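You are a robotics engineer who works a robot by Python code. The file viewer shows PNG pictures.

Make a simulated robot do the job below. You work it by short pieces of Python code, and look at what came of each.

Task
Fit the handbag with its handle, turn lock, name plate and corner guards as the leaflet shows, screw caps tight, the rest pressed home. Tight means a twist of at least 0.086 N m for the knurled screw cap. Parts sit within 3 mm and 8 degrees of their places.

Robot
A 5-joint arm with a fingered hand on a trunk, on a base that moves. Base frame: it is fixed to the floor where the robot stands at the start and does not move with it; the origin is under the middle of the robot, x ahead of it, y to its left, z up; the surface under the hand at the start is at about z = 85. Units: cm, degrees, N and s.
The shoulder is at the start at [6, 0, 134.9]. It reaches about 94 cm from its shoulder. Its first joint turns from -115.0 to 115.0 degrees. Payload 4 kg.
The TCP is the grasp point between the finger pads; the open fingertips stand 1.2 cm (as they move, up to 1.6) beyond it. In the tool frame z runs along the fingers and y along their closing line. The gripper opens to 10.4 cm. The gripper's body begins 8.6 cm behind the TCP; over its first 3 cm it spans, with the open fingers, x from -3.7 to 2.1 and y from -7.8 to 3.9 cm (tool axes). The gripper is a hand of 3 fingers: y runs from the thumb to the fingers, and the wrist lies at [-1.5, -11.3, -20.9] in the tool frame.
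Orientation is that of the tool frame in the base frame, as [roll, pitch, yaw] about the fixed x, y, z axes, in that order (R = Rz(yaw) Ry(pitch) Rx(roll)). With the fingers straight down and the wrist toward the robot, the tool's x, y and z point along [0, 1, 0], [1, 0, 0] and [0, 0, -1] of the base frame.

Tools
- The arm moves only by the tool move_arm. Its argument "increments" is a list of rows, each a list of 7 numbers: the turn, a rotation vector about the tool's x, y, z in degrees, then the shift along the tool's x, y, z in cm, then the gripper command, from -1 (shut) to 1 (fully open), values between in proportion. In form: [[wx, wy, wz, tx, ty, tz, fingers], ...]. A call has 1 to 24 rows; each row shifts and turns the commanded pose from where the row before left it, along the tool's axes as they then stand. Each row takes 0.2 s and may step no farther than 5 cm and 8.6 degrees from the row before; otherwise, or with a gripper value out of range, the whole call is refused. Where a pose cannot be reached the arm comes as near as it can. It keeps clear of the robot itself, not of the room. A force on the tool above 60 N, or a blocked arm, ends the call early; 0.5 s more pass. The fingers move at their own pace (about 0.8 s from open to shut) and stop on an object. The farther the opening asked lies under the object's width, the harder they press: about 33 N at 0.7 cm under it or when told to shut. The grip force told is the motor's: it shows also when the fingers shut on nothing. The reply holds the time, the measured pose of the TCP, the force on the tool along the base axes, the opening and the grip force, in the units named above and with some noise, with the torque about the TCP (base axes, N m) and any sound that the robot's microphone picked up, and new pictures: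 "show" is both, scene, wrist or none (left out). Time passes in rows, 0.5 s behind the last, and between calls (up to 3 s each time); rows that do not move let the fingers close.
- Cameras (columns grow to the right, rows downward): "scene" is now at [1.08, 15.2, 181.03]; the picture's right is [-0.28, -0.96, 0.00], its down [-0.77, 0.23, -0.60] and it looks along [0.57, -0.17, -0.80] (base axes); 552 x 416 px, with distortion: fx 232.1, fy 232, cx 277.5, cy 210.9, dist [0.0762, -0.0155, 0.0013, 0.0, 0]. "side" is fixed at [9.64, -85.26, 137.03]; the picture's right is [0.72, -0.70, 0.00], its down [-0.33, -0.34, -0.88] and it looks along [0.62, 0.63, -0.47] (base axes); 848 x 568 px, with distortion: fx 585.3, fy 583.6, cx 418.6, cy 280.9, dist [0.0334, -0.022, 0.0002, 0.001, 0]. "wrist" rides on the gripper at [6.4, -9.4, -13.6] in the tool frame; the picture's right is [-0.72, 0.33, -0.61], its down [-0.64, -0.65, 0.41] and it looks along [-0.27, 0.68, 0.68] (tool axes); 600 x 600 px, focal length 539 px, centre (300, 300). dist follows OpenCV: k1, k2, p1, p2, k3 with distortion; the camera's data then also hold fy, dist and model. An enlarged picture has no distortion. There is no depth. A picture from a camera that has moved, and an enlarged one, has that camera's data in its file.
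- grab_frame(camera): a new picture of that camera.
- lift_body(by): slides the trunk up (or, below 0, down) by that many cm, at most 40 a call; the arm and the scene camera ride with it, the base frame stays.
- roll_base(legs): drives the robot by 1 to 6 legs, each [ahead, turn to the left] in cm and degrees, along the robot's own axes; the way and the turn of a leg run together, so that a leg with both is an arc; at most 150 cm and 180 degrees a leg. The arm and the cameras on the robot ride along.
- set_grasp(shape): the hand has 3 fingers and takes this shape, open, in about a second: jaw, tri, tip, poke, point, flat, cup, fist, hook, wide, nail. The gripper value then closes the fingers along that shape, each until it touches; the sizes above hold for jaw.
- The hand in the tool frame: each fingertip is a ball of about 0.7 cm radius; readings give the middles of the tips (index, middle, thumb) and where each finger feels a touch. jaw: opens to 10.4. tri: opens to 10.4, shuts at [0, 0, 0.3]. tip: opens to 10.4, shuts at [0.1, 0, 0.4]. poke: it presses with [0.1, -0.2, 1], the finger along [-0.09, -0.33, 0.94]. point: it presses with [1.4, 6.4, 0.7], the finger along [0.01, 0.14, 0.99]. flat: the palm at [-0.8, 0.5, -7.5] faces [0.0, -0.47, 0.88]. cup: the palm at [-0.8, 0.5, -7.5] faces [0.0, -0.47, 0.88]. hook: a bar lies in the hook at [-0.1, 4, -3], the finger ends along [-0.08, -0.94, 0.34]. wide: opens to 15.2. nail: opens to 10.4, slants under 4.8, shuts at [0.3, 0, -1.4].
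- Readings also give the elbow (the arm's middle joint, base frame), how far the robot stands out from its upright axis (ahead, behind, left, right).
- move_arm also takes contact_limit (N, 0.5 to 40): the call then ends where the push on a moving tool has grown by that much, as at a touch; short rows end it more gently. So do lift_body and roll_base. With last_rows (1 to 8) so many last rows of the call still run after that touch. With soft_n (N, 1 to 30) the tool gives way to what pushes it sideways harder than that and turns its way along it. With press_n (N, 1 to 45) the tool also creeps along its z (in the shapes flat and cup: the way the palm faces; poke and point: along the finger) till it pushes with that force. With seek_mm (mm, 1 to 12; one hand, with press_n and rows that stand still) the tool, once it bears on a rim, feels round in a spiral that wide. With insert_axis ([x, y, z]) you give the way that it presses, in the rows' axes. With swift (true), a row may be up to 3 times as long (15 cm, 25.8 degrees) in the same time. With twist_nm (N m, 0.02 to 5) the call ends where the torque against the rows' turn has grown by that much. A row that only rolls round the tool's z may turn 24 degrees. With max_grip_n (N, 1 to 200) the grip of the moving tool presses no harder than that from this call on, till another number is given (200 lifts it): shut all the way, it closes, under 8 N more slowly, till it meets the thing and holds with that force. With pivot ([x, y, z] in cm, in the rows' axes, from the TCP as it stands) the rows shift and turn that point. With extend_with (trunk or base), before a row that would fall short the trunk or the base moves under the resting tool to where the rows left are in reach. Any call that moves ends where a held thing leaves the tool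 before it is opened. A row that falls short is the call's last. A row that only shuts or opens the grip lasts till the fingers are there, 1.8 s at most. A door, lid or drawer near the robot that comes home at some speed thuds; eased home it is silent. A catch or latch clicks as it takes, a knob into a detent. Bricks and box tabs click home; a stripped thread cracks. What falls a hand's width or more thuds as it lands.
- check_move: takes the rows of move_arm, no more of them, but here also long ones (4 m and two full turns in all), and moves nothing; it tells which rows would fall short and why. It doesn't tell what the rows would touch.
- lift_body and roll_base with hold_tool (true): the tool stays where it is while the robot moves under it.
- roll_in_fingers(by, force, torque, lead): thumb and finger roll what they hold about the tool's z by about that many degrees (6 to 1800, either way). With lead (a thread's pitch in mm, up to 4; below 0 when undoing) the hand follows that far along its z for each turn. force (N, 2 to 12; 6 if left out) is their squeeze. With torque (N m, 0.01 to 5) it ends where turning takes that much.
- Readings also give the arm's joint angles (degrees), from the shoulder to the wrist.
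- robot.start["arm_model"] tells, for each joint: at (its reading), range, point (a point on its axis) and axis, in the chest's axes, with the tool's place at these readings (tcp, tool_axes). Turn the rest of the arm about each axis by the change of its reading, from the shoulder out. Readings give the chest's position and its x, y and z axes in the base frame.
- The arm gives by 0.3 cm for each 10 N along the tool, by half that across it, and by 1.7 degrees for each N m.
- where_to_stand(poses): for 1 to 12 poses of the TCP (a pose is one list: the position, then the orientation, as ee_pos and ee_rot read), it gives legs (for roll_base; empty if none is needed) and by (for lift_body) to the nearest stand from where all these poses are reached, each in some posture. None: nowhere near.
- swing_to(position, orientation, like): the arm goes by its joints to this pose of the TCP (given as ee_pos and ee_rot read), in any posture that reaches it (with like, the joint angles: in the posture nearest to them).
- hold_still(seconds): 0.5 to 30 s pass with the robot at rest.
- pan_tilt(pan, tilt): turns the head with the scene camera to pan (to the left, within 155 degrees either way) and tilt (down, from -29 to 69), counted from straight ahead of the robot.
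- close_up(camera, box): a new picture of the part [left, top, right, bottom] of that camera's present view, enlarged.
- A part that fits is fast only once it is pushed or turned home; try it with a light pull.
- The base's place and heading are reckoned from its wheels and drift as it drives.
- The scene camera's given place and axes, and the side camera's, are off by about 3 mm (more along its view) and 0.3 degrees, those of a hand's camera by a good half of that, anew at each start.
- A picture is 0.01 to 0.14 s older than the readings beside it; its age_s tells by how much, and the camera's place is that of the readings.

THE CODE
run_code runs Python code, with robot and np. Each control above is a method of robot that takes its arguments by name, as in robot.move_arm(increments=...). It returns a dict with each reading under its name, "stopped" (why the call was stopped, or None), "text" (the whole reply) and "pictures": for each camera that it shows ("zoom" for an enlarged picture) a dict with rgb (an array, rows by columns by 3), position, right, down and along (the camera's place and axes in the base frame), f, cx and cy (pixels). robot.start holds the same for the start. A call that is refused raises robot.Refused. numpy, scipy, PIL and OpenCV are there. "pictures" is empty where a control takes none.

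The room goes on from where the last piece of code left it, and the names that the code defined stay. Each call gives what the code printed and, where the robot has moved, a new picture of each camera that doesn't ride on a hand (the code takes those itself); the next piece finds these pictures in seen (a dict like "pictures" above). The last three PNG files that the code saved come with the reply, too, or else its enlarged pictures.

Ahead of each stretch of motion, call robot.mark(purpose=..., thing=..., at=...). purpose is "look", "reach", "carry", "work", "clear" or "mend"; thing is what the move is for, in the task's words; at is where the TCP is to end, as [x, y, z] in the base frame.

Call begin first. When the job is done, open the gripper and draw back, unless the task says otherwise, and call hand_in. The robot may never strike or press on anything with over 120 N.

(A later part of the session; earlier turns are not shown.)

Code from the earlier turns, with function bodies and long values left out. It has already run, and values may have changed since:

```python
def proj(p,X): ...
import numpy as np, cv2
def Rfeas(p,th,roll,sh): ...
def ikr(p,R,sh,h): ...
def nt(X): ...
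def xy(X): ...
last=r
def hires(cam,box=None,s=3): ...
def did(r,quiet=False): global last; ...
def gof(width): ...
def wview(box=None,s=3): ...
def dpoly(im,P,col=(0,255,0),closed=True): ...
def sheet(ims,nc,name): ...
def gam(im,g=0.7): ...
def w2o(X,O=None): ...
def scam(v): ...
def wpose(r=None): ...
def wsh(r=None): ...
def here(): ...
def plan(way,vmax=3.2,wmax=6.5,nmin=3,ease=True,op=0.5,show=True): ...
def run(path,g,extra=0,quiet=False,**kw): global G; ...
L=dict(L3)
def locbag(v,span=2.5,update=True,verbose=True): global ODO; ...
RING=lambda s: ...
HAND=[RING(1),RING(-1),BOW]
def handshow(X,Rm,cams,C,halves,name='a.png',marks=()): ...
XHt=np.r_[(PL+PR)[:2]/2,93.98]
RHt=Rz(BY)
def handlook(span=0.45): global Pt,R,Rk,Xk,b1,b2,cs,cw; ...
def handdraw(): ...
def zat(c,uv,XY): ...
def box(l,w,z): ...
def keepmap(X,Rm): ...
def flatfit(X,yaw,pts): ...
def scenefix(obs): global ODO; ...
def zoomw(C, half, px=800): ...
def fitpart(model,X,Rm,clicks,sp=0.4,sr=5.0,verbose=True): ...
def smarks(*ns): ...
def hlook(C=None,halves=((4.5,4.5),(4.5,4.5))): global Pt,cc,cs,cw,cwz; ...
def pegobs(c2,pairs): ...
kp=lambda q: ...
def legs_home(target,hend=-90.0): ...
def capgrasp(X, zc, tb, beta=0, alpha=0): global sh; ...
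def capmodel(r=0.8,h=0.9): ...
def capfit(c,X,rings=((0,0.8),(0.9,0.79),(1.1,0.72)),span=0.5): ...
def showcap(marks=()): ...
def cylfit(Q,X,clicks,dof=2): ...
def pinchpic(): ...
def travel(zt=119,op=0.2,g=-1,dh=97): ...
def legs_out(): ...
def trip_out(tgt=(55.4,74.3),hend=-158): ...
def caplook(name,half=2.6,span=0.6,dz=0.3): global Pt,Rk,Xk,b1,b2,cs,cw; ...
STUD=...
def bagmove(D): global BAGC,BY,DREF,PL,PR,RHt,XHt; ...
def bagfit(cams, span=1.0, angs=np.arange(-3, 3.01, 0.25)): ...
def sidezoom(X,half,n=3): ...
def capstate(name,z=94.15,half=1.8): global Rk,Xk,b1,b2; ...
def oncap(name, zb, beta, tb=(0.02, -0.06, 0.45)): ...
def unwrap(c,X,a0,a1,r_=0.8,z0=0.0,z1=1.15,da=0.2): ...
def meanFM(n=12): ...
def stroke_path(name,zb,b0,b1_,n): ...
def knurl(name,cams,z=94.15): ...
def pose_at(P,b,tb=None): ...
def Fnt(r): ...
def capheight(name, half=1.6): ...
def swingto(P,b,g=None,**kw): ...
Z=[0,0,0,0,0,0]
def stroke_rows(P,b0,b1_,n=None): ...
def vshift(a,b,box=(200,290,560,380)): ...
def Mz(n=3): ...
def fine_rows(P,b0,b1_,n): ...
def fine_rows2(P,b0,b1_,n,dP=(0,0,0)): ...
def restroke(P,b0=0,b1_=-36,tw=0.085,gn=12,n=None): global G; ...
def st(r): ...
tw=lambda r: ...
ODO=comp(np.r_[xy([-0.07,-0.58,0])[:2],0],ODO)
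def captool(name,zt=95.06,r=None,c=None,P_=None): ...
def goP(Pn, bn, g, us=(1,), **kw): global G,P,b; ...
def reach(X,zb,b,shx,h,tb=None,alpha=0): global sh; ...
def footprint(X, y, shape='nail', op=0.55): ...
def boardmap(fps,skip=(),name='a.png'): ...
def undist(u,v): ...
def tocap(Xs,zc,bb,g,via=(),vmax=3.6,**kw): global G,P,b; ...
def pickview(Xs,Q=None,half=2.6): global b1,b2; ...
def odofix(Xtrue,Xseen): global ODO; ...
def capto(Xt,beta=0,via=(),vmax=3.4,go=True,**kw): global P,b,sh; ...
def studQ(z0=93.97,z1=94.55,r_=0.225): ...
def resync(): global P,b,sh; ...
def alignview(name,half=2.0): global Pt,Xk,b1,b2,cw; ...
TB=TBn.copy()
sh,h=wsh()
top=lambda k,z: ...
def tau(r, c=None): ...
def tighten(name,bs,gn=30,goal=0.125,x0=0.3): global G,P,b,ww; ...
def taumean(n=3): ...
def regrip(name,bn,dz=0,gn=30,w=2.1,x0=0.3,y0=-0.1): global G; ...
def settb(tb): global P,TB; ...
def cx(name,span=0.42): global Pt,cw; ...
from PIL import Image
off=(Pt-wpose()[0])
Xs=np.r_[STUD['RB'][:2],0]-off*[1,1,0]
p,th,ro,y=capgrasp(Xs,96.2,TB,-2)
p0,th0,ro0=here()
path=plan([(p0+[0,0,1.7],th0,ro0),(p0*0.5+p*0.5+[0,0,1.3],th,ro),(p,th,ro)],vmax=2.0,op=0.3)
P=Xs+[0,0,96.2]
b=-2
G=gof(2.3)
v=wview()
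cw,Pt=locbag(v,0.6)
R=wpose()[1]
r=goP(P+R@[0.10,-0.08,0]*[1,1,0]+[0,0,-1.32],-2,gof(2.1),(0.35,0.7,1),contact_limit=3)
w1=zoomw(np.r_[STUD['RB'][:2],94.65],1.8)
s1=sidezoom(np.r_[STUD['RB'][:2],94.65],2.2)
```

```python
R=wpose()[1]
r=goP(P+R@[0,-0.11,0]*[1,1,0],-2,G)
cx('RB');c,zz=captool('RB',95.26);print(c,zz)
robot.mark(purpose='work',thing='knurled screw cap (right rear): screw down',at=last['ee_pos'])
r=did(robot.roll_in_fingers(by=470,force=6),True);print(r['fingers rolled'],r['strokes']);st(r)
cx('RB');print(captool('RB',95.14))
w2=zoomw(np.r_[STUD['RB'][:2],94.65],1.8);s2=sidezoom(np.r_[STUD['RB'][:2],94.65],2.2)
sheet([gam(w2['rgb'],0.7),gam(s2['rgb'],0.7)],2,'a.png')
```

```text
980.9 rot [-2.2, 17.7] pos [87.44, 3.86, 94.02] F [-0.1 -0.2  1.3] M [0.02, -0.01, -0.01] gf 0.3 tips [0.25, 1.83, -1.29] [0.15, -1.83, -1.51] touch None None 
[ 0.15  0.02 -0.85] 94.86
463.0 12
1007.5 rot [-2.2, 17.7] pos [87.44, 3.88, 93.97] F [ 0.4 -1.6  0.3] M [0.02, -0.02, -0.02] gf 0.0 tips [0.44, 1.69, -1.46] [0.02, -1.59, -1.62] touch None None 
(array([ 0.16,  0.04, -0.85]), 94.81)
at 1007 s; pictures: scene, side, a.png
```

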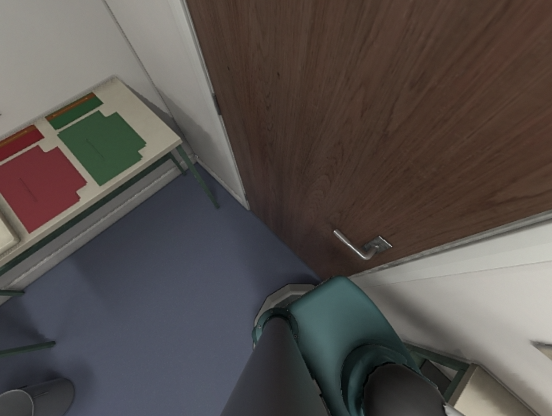

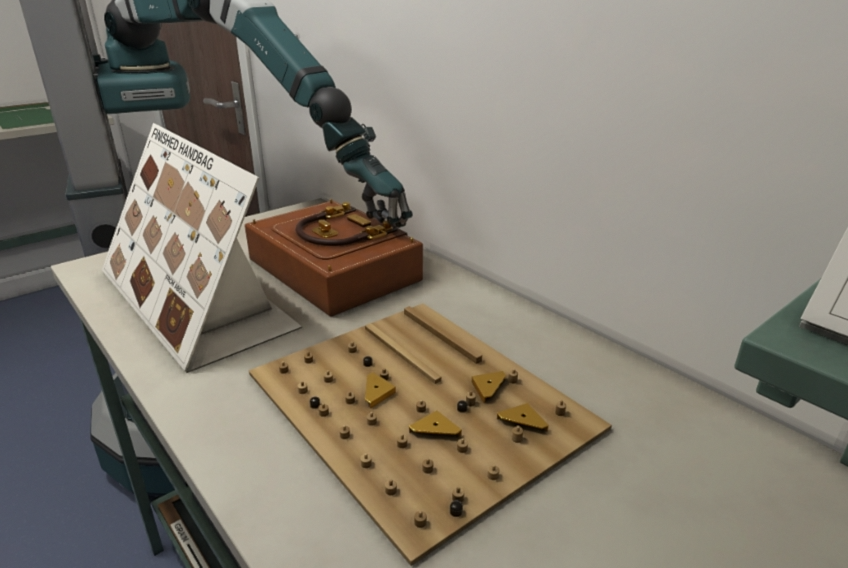

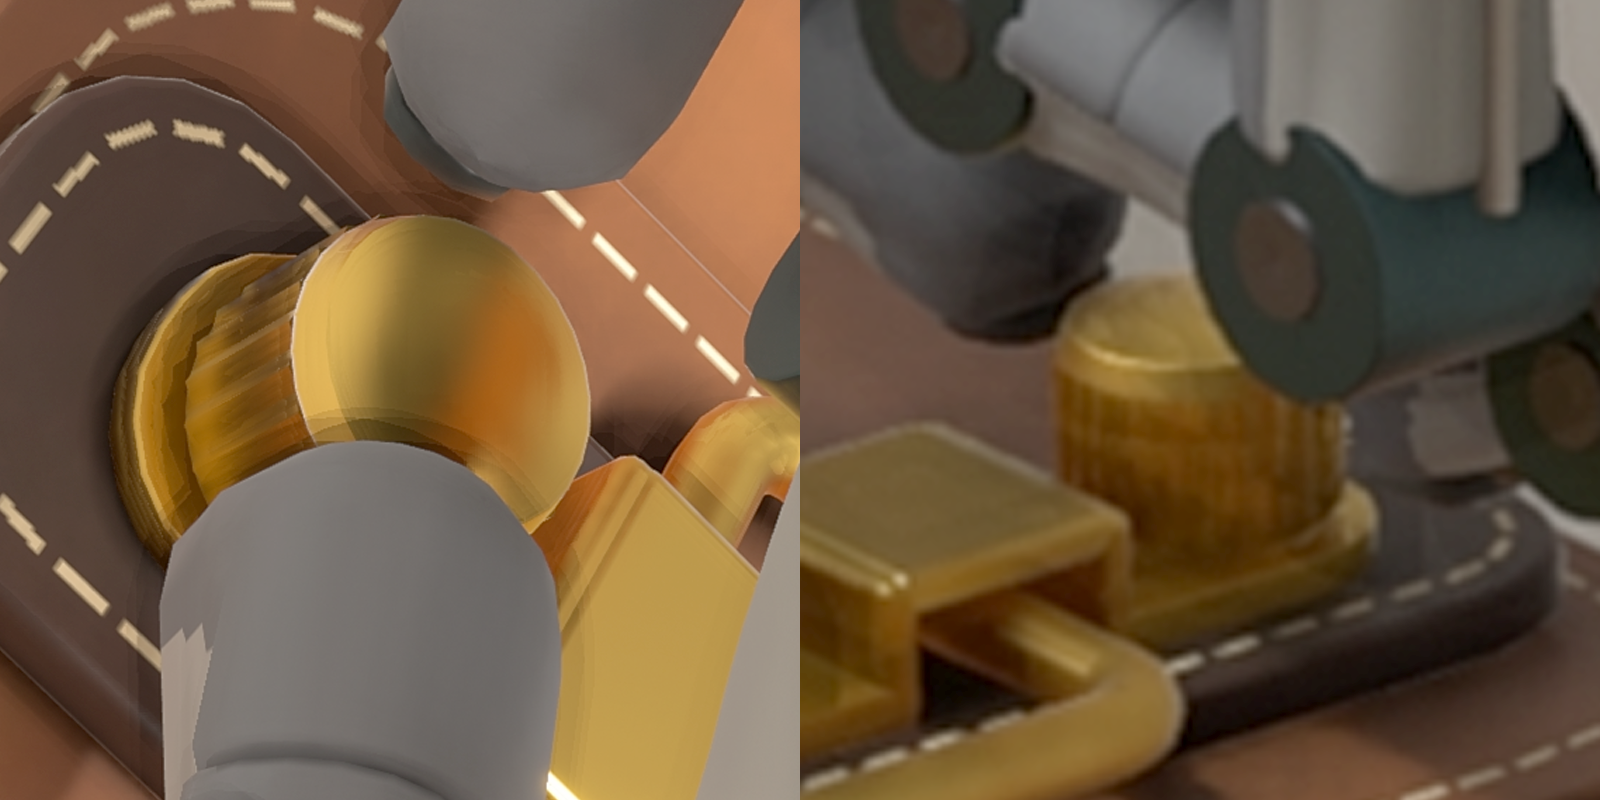

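```python
r=did(robot.roll_in_fingers(by=480,force=6),True);print(r['fingers rolled'],r['strokes']);st(r)
cx('RB');print(captool('RB',95.03))
w3=zoomw(np.r_[STUD['RB'][:2],94.65],1.8);s3=sidezoom(np.r_[STUD['RB'][:2],94.65],2.2)
sheet([gam(w3['rgb'],0.7),gam(s3['rgb'],0.7)],2,'a.png')
```

```text
347.0 9
1028.0 rot [-2.0, 18.2] pos [87.92, 3.98, 93.72] F [ 0.2 -1.3  0.1] M [-0.04, 0.09, 0.14] gf 0.1 tips [0.42, 1.37, -1.56] [0.39, -1.74, -1.62] touch [[-0.05, 0.9, -0.89], None, None] it turns too hard, or the strokes slip, at about 0.14 N m 
(array([-0.31,  0.08, -0.85]), 94.58)
at 1028 s; pictures: scene, side, a.png
```

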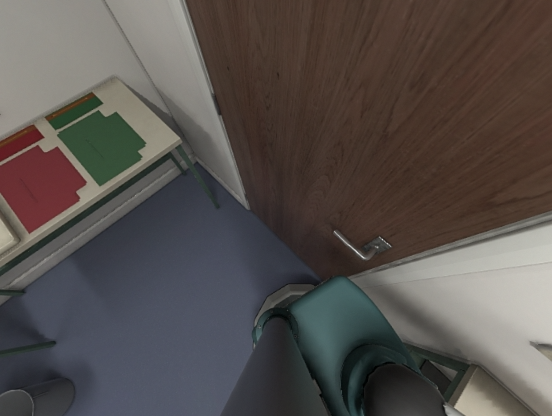

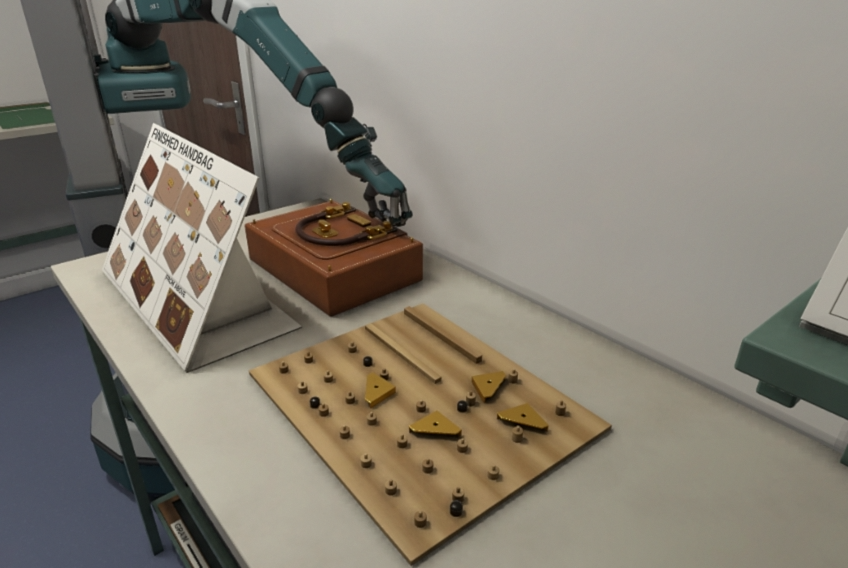

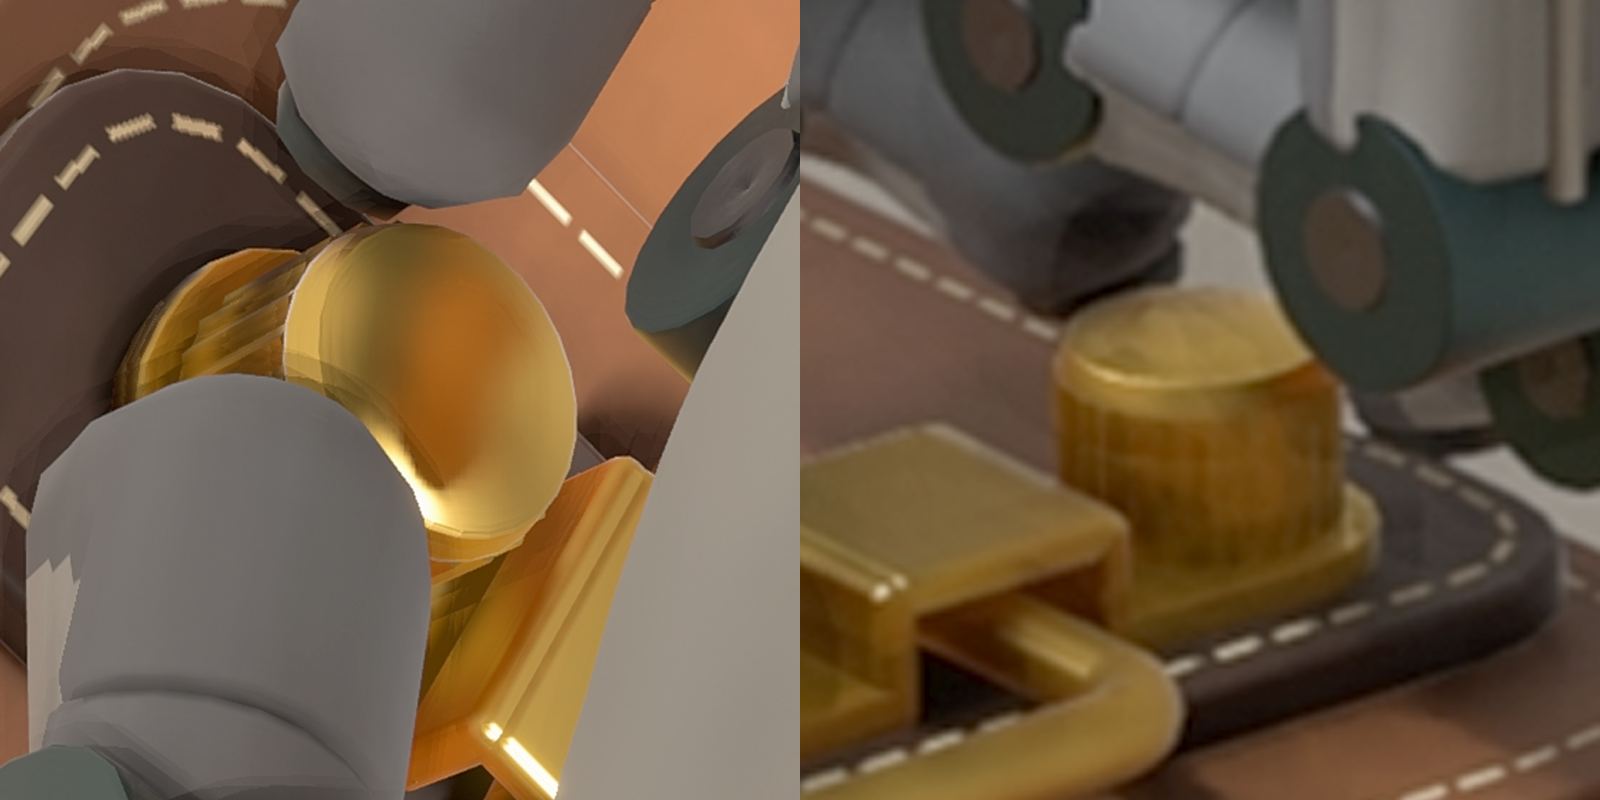

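```python
print(r['text'][-400:])
robot.mark(purpose='work',thing='knurled screw cap (right rear): tighten',at=w2o(pose_at(P,8)[0]).tolist())
G=gof(2.2);r=did(robot.move_arm(increments=[Z+[G]],max_grip_n=7),True);st(r)
cx('RB');print(captool('RB',95.03),nt(P),nt(wpose()[0]+wpose()[1]@TB))
```

```text
03]
trunk travel left (down, up): [-77.3, 21.7]
robot x, y, heading: [53.66, 74.97, -5.5]
stands out: [44.8, 28.6, 32.6, 72.8]
chest position: [53.4, 75.18, 125.87]
chest axes: [[0.9952, -0.0981, -0.0013], [0.0981, 0.9952, -0.0005], [0.0014, 0.0004, 1.0]]
head pan, tilt: [60.0, 68.8]
stops so far: 3
fingers rolled: 347.0
strokes: 9
stopped: it turns too hard, or the strokes slip, at about 0.14 N m
1028.7 rot [-2.1, 17.6] pos [87.43, 3.82, 93.78] F [ 1.9  0.4 -0.1] M [0.0, 0.0, 0.01] gf 0.0 tips [0.25, 1.85, -1.44] [0.26, -1.69, -1.54] touch None None 
(array([ 0.13, -0.03, -0.85]), 94.71) [77.81 -1.53 94.88] [77.84 -1.6  94.71]
at 1029 s; pictures: scene, side, 5452_zoom.png, 5453_zoom.png, 5454_zoom.png
```

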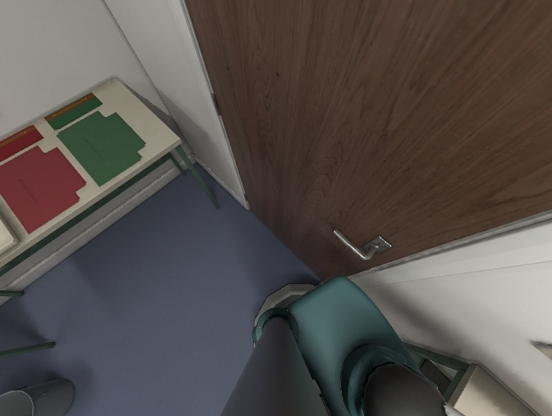

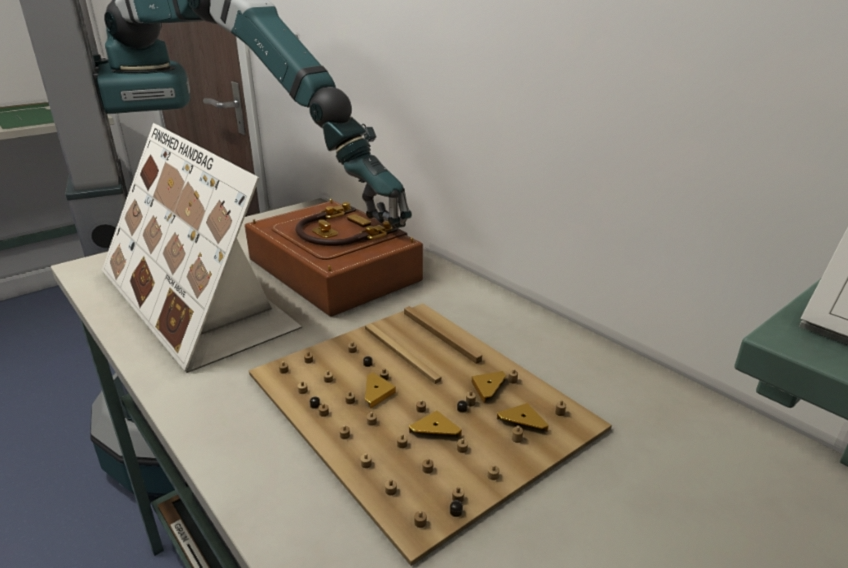

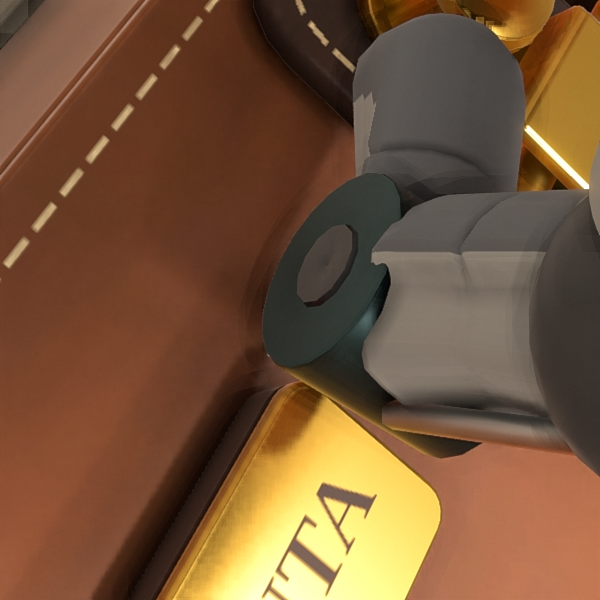

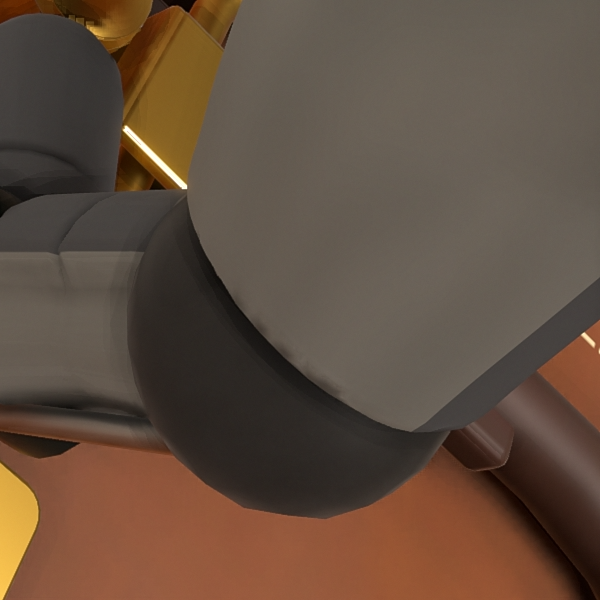

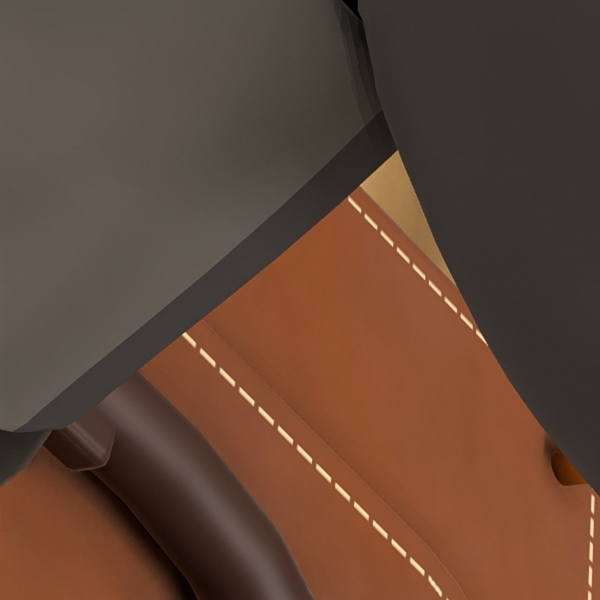

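```python
R=wpose()[1]
r=goP(P+R@[-0.08,0.05,0]*[1,1,0],5,gof(2.1),(0.33,0.67,1),max_grip_n=7)
c=cx('RB');print(captool('RB'))
if abs(c[0]-0.22)<0.17 and abs(c[1]+0.1)<0.2:
    r=did(robot.move_arm(increments=[Z+[-1]],max_grip_n=7),True);G=-1;st(r)
    ok=tw(r)>2.4 and abs(Fnt(r)).max()<6
    print('tw',tw(r),ok)
    if ok:
        r=did(robot.move_arm(increments=[Z+[-1]],max_grip_n=30),True);st(r);print(tw(r),tau(r))
        if tw(r)>2.35 and abs(Fnt(r)).max()<7:
            r=tighten('RB',(1,-2.5,-6,-9.5,-13,-16),x0=0.22);taumean(2)
sheet([gam(zoomw(np.r_[STUD['RB'][:2],94.65],1.8)['rgb'],0.7),gam(sidezoom(np.r_[STUD['RB'][:2],94.65],2.2)['rgb'],0.7)],2,'a.png')
```

```text
1029.6 rot [5.1, 27.4] pos [87.44, 3.64, 94.01] F [ 0.5 -0.5  0.1] M [0.05, 0.03, 0.02] gf 0.1 tips [0.09, 1.78, -1.46] [0.19, -1.8, -1.45] touch None None 
(array([ 0.04,  0.23, -0.85]), 94.79)
at 1030 s; pictures: scene, side, a.png
```

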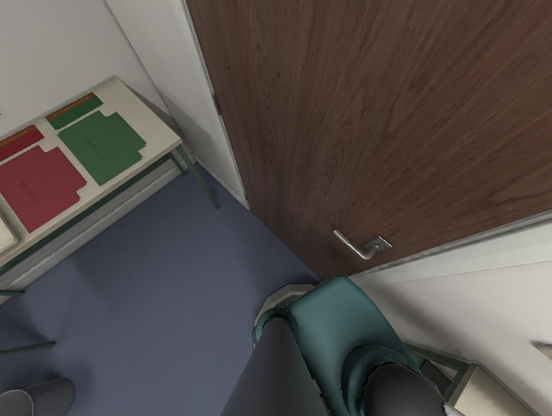

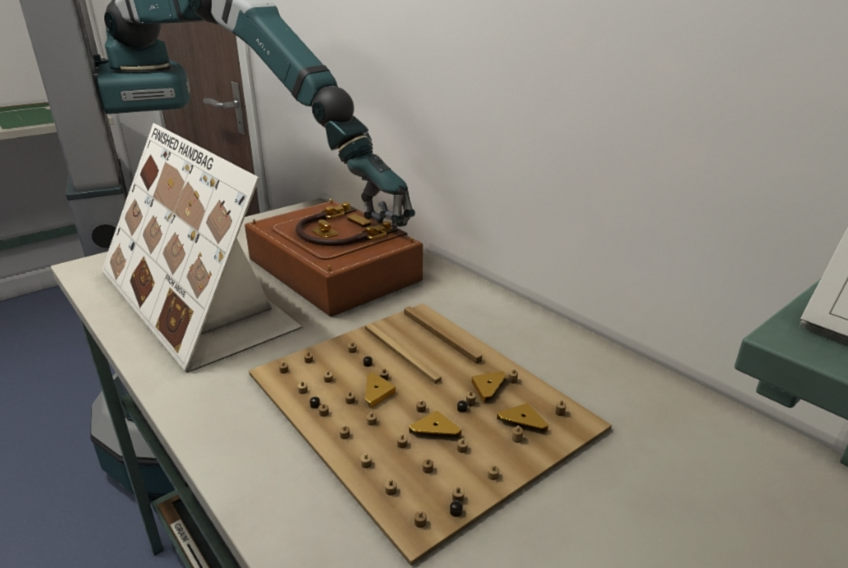

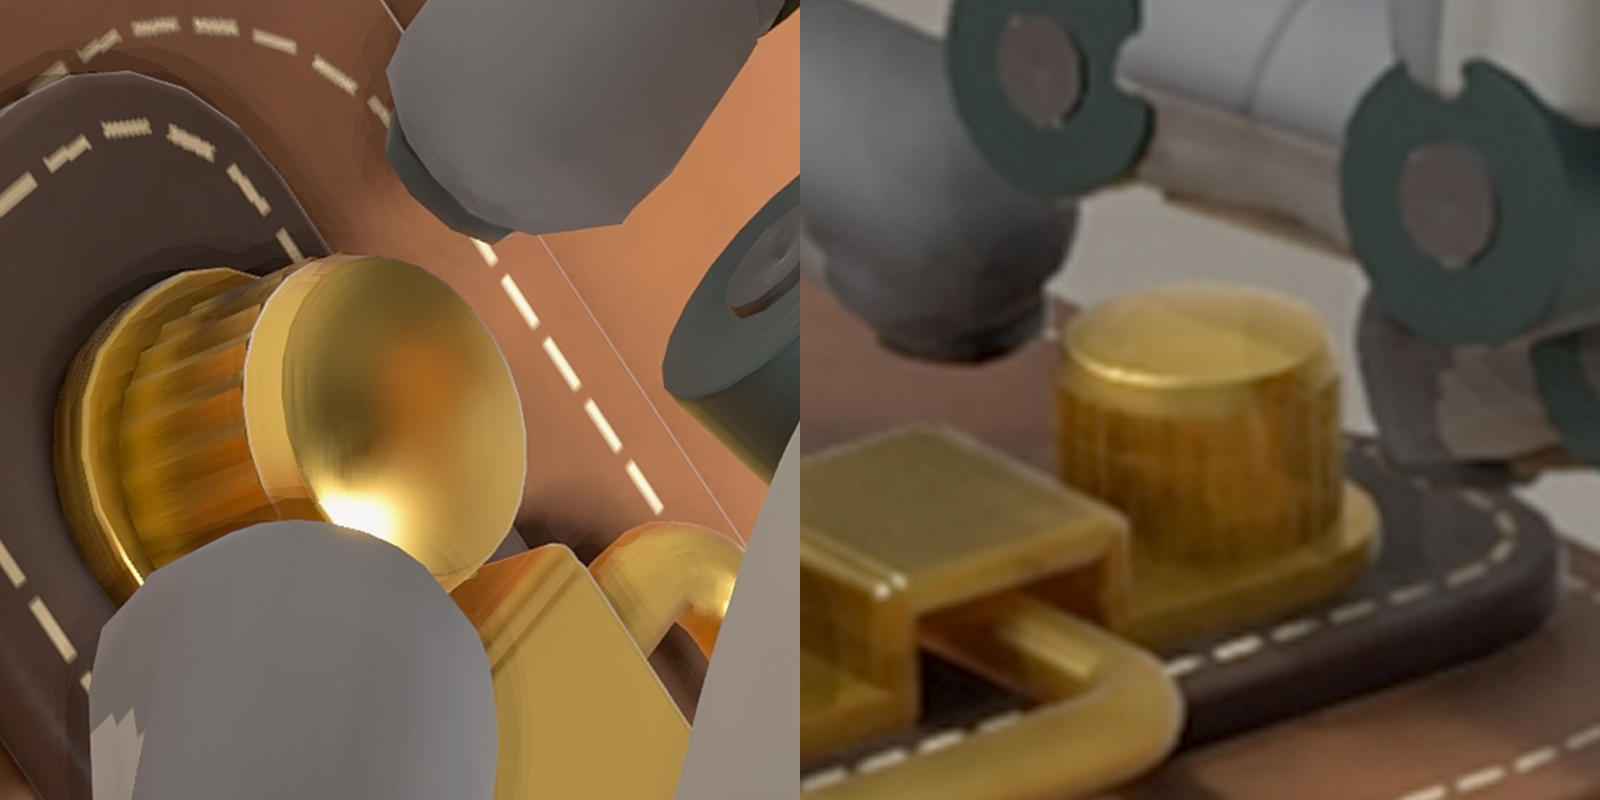

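```python
v=wview()
for sp in (0.25,0.42,0.6,0.8):
    cw,Pt=locbag(v,sp,update=False,verbose=True);print(sp,captool('RB'),nt(Pt-wpose()[0]))
print(ODO,nt(wpose()[0]+wpose()[1]@TB),nt(P))
```

```text
locbag n 33 of 89 rms 0.024 shift [0.   0.   0.01] rot [-0.02  0.01  0.02]
0.25 (array([ 0.04,  0.23, -0.85]), 94.79) [0.   0.   0.01]
locbag n 33 of 89 rms 0.024 shift [0.   0.   0.01] rot [-0.02  0.01  0.02]
0.42 (array([ 0.04,  0.23, -0.85]), 94.79) [0.   0.   0.01]
locbag n 38 of 89 rms 0.022 shift [-0.04 -0.36  0.01] rot [ 0.01 -0.08 -0.77]
0.6 (array([ 0.19, -0.09, -0.85]), 94.78) [-0.04 -0.36  0.01]
locbag n 38 of 89 rms 0.022 shift [-0.04 -0.36  0.01] rot [ 0.01 -0.08 -0.77]
0.8 (array([ 0.19, -0.09, -0.85]), 94.78) [-0.04 -0.36  0.01]
[ -8.56   9.81 -13.54] [77.8  -1.34 94.78] [77.74 -1.59 94.88]
at 1030 s; pictures: 5495_zoom.png, 5496_zoom.png, 5497_zoom.png
```

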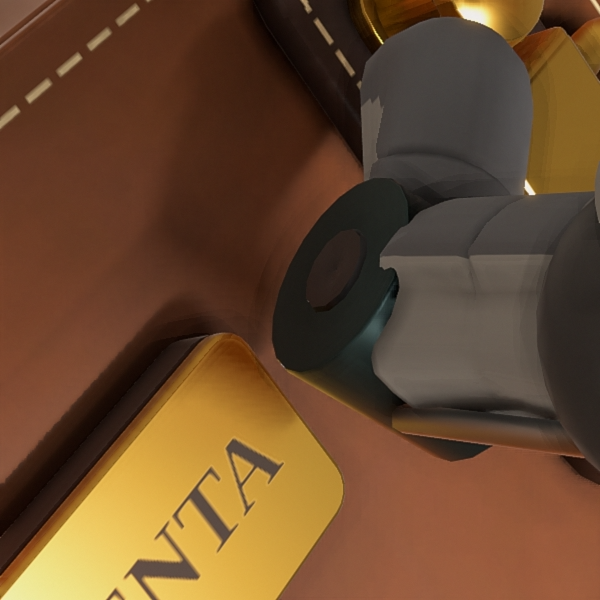

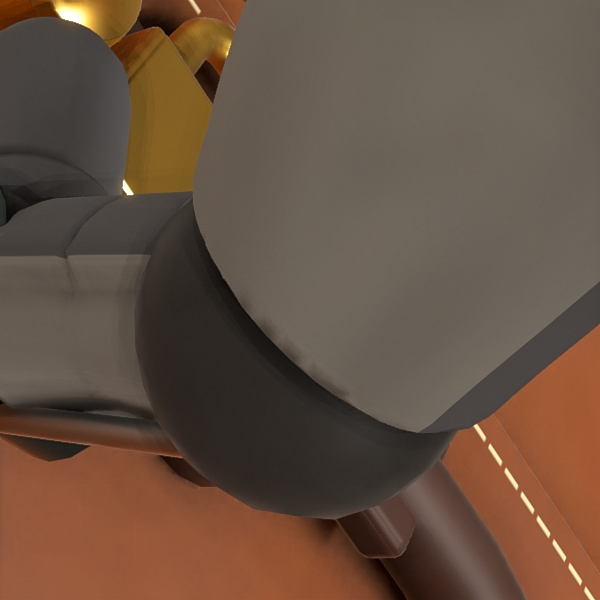

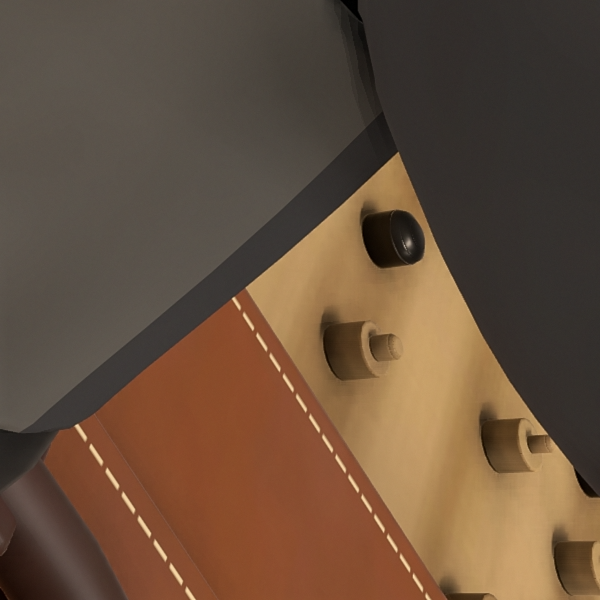

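```python
cw,Pt=locbag(v,0.6);print(captool('RB'));resync()
r=did(robot.move_arm(increments=[Z+[-1]],max_grip_n=7),True);G=-1;st(r)
ok=tw(r)>2.4 and abs(Fnt(r)).max()<6
print('tw',tw(r),ok)
if ok:
    r=did(robot.move_arm(increments=[Z+[-1]],max_grip_n=30),True);st(r);print(tw(r),tau(r))
    if tw(r)>2.35 and abs(Fnt(r)).max()<7:
        r=tighten('RB',(1,-2.5,-6,-9.5,-13,-16),x0=0.2);taumean(2)
sheet([gam(zoomw(np.r_[STUD['RB'][:2],94.65],1.8)['rgb'],0.7),gam(sidezoom(np.r_[STUD['RB'][:2],94.65],2.2)['rgb'],0.7)],2,'a.png')
```

```text
locbag n 38 of 89 rms 0.022 shift [-0.04 -0.36  0.01] rot [ 0.01 -0.08 -0.77]
(array([ 0.19, -0.1 , -0.85]), 94.78)
1030.9 rot [4.9, 27.3] pos [87.43, 3.6, 94.05] F [-0.5 -0.5  0.4] M [0.0, 0.0, 0.05] gf 7.0 tips [0.3, 1.17, -1.39] [0.3, -1.41, -1.59] touch [[-0.01, 0.62, -0.86], None, [0.1, -0.8, -1.02]] None 
tw 2.58 True
1031.6 rot [4.9, 27.3] pos [87.45, 3.84, 93.93] F [-2.  -1.8  1.4] M [0.01, -0.05, 0.03] gf 29.6 tips [0.42, 1.22, -1.36] [0.05, -1.32, -1.46] touch [[0.04, 0.73, -0.82], None, [-0.05, -0.78, -0.9]] None 
2.54 0.034649338870380644
1032.5 rot [0.9, 21.9] pos [87.58, 3.72, 93.96] F [ 2.7 -1.2  2.1] M [0.01, 0.03, 0.07] gf 30.0 tips [0.42, 1.22, -1.36] [0.02, -1.32, -1.55] touch [[-0.14, 0.65, -0.85], None, [-0.14, -0.81, -0.85]] None 
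   cap x 0.237 tau 0.077
1033.3 rot [-2.5, 17.2] pos [87.63, 3.72, 93.97] F [ 2.  -1.2  2.7] M [0.0, 0.02, 0.15] gf 29.9 tips [0.42, 1.22, -1.36] [0.02, -1.32, -1.55] touch [[-0.12, 0.65, -0.76], None, [-0.21, -0.77, -0.9]] None 
   cap x 0.233 tau 0.155
tau [0.15 0.12 0.14] mean 0.14
at 1034 s; pictures: scene, side, b.png, a.png
```

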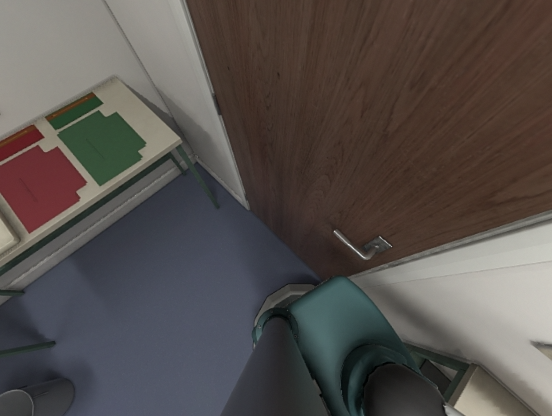

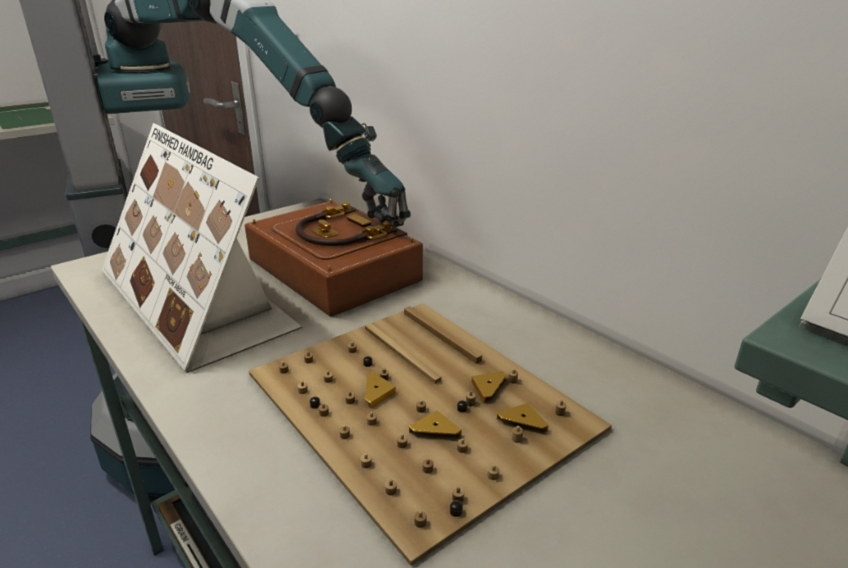

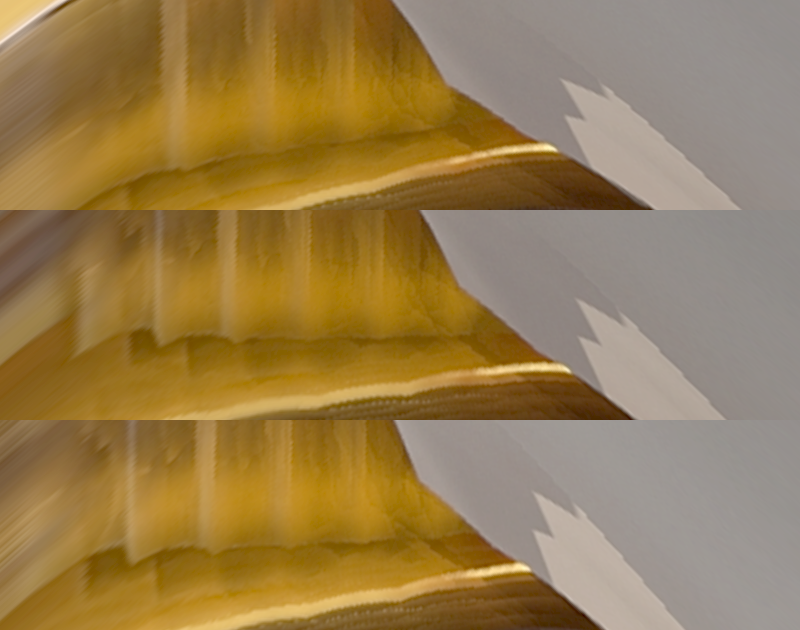

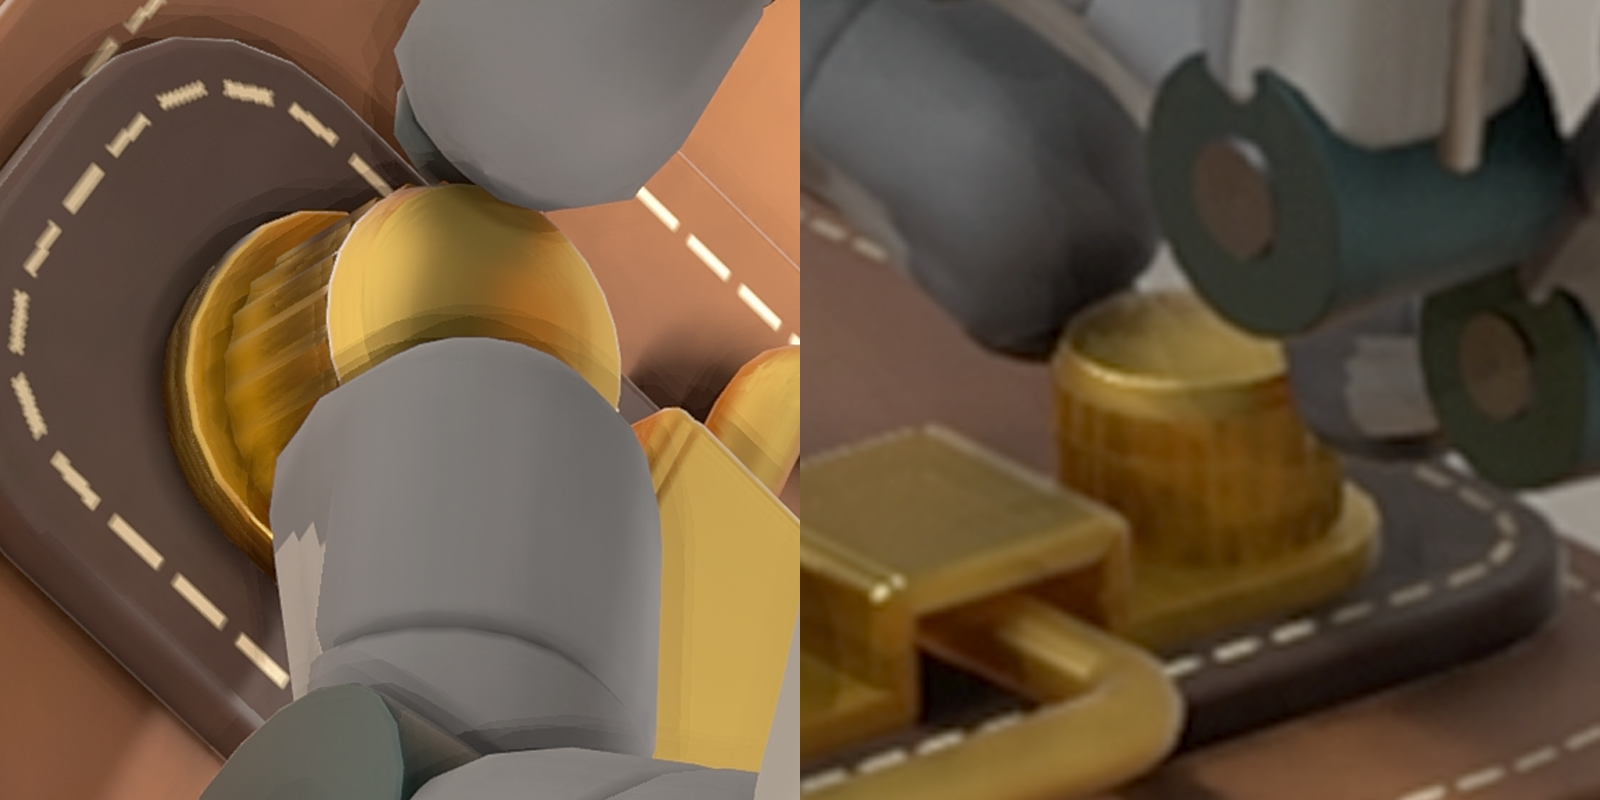

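```python
print({k:nt(v).round(2).tolist() for k,v in L.items() if np.ndim(v)==1 and len(v)==3})
print(np.round(nt(HAND[2]@RHt.T+XHt),2).tolist())
cs=[scam(hires('side',[280,195,410,260],6)) for i in range(3)];c=dict(cs[0]);c['rgb']=np.mean([k['rgb'] for k in cs],0).astype(np.uint8)
X=XHt+xy([0,-0.5,0])
cc=handshow(X,RHt,[c,c],XHt+xy([-5,0,0]),[(10,5),(10,5)])
im=gam(cc[0]['rgb'],0.65)
for m in HAND: dpoly(im,proj(cc[0],m@RHt.T+X),closed=len(m)==4)
Image.fromarray(im).resize((1600,800)).save('a.png')
```

```text
{'LB': [77.56, 11.87, 94.7], 'LF': [73.59, 11.83, 94.71], 'P1': [48.64, -36.11, 87.29], 'P10': [55.07, -38.27, 87.2], 'P11': [54.25, -46.96, 87.28], 'P12': [54.04, -52.3, 87.28], 'P2': [49.13, -41.77, 87.28], 'RB': [77.7, -1.82, 94.71], 'RF': [73.73, -1.81, 94.71], 'T1': [68.7, -50.35, 87.7], 'T2': [60.99, -41.52, 87.7], 'T3': [60.67, -50.02, 87.7], 'bFL': [41.39, -15.69, 85.63], 'bFR': [39.94, -54.74, 85.64], 'bagFRbot': [59.35, -9.73, 85.09], 'bagFRtop': [59.35, -9.6, 92.63], 'cBL': [78.12, 18.51, 93.88], 'cBR': [78.42, -8.33, 93.88], 'cFR': [60.65, -8.42, 93.88], 'g1h': [52.59, -31.7, 86.81], 'g2h': [53.87, -42.5, 86.81], 'g4h': [63.67, -48.46, 86.81], 'hc': [68.03, 4.31, 99.28], 'hl': [68.06, 6.1, 99.42], 'lkL': [55.79, -19.41, 87.0], 'lkR': [55.66, -23.01, 87.0], 'name': [75.96, 5.06, 93.83], 'p1a': [45.24, -19.11, 87.31], 'p1b': [49.27, -19.26, 87.3], 'p2a': [45.03, -24.91, 87.29], 'p2b': [49.04, -25.06, 87.29], 'pL': [68.13, 6.78, 93.73], 'pR': [68.12, 3.08, 93.73], 'pegA': [48.83, -30.88, 87.29], 'pegB': [44.83, -30.72, 87.29], 'pegZ': [43.51, -51.87, 87.28], 'post': [68.16, 4.98, 94.23], 'railL': [60.74, -17.42, 86.44], 'cFL': [60.26, 18.29, 93.88]}
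[[71.1, -1.86, 94.05], [70.1, -1.87, 94.05], [69.23, -1.82, 94.05], [68.37, -1.65, 94.05], [67.54, -1.37, 94.05], [66.75, -0.98, 94.05], [66.01, -0.49, 94.05], [65.35, 0.09, 94.05], [64.77, 0.76, 94.05], [64.27, 1.5, 94.05], [63.88, 2.3, 94.05], [63.59, 3.14, 94.05], [63.41, 4.02, 94.05], [63.35, 4.91, 94.05], [63.39, 5.8, 94.05], [63.56, 6.68, 94.05], [63.83, 7.53, 94.05], [64.21, 8.34, 94.05], [64.69, 9.09, 94.05], [65.27, 9.76, 94.05], [65.92, 10.36, 94.05], [66.64, 10.86, 94.05], [67.43, 11.26, 94.05], [68.25, 11.56, 94.05], [69.11, 11.74, 94.05], [69.99, 11.81, 94.05], [70.99, 11.82, 94.05]]
at 1034 s; pictures: a.png
```

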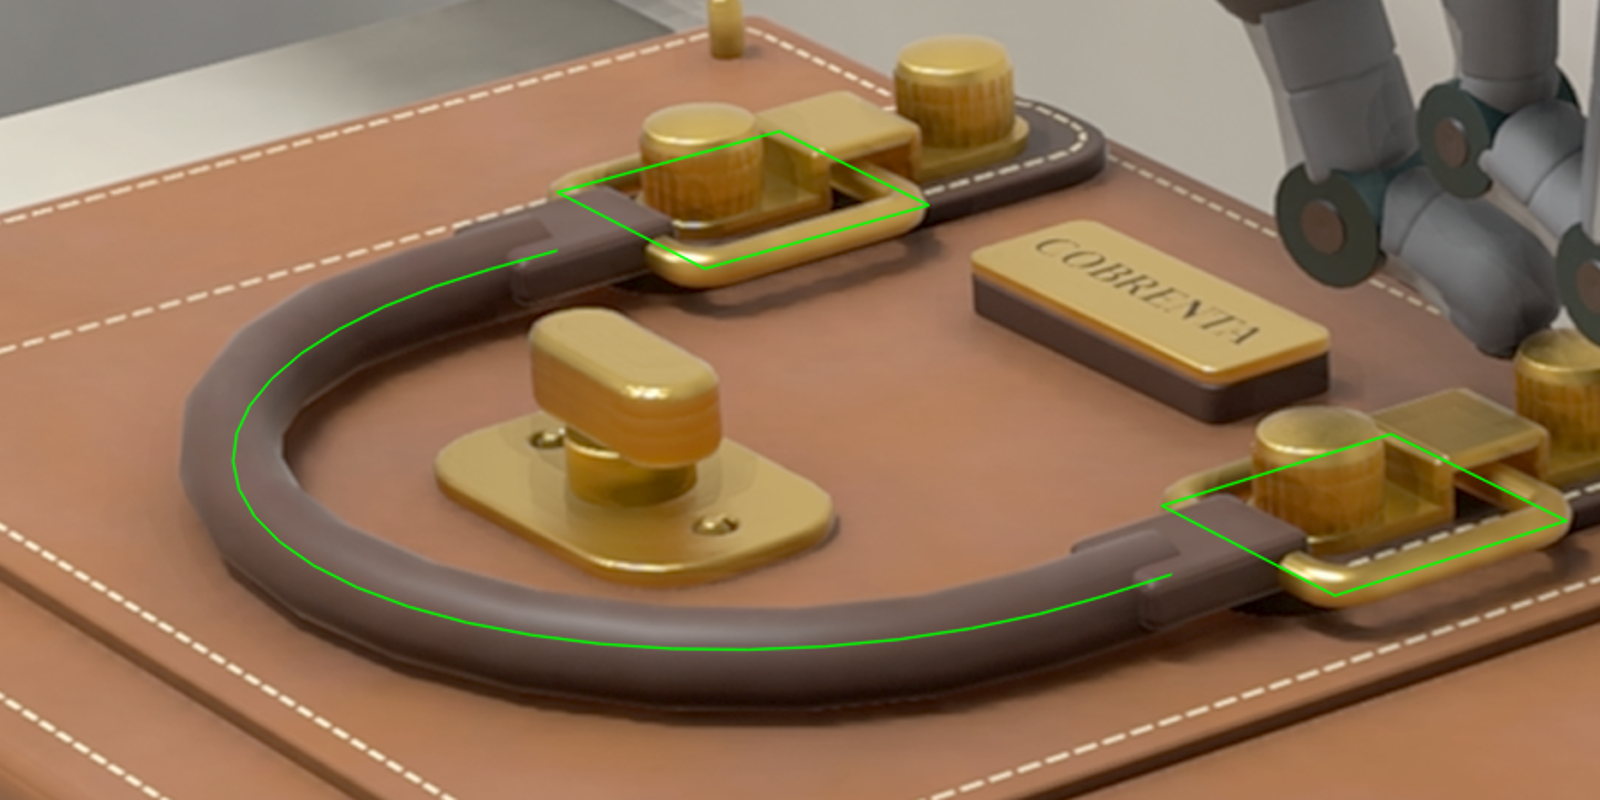

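```python
robot.mark(purpose='clear',thing='knurled screw cap (right rear)',at=w2o(wpose()[0]+[0,0,1.8]).tolist())
G=gof(2.4);r=did(robot.move_arm(increments=[Z+[G]],max_grip_n=7),True);st(r)
resync()
Xs=xy([69.6,-2.35,0])
p,th,ro,y=capgrasp(Xs,95.9,TB,-6);print('closing',y,ikr(p,Rfeas(p,th,ro,sh),*wsh())['D'])
p0,th0,ro0=here()
robot.mark(purpose='mend',thing='handle: slide it back to the middle',at=w2o(p).tolist())
path=plan([(p0+[0,0,1.7],th0,ro0),(p0*0.4+p*0.6+[0,0,1.3],th,ro),(p,th,ro)],vmax=2.4,op=0.3)
r=run(path,gof(2.3),contact_limit=4);P=Xs+[0,0,95.9];b=-6;G=gof(2.3);st(r)
v=wview();cw,Pt=locbag(v,0.8)
cc=handshow(XHt+xy([0,-0.5,0]),RHt,[cw,cw],xy([73,-2,94]),[(4.5,4.5),(4.5,4.5)])
im=gam(cw['rgb'],0.65)
for m in HAND: dpoly(im,proj(cw,m@RHt.T+XHt+xy([0,-0.5,0])),closed=len(m)==4)
Image.fromarray(im).resize((1200,1200)).save('b.png')
```

```text
1035.6 rot [-2.6, 17.0] pos [87.39, 3.79, 93.89] F [ 0.6 -0.3  0.8] M [0.0, -0.01, -0.02] gf 0.1 tips [0.27, 2.09, -1.26] [0.2, -1.98, -1.53] touch None None 
closing -93.69790644888086 64.2877502406328
rows 6 clear {'fore': 13.2, 'upper': 21.7, 'hand': 13.4, 'cam': 20.9, 'tip': 24.1, 'fing': 19.1} qmin [64. 69. 53. 15.  4. 64.] qmax [70.3 71.4 58.1 18.3  9.9 65.4]
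t 1039.9 pos [79.73, 2.11, 95.08] rot [-179.9, -6.1, 6.2] F [1.1, 0.3, -0.2] M [-0.05, 0.01, 0.0] w 2.32 gf 0.0 stop None
  q [70.2, 69.5, 0.0, 58.1, 0.0, 15.1, 9.9] base [53.66, 74.97, -5.5] chest [53.3, 75.11, 125.96] -5.65 tips [[0.23, 1.84, -1.35], [-0.89, -0.44, -4.73], [0.2, -1.98, -1.53]] {"joints allow a turn about the tool's z of": [0.0, 0.0], 'stops so far': 3}
  nt [69.65 -2.44 95.05] err [0.19 0.01 0.01] rot err [ 0.1  -0.04  0.11]
1039.9 rot [-6.1, 6.2] pos [79.73, 2.11, 95.08] F [ 1.1  0.1 -0.2] M [-0.05, 0.01, 0.0] gf 0.0 tips [0.23, 1.84, -1.35] [0.2, -1.98, -1.53] touch None None 
locbag n 70 of 97 rms 0.014 shift [0.14 0.34 0.05] rot [ 0.02 -0.02  0.38]
at 1040 s; pictures: scene, side, a.png, b.png
```

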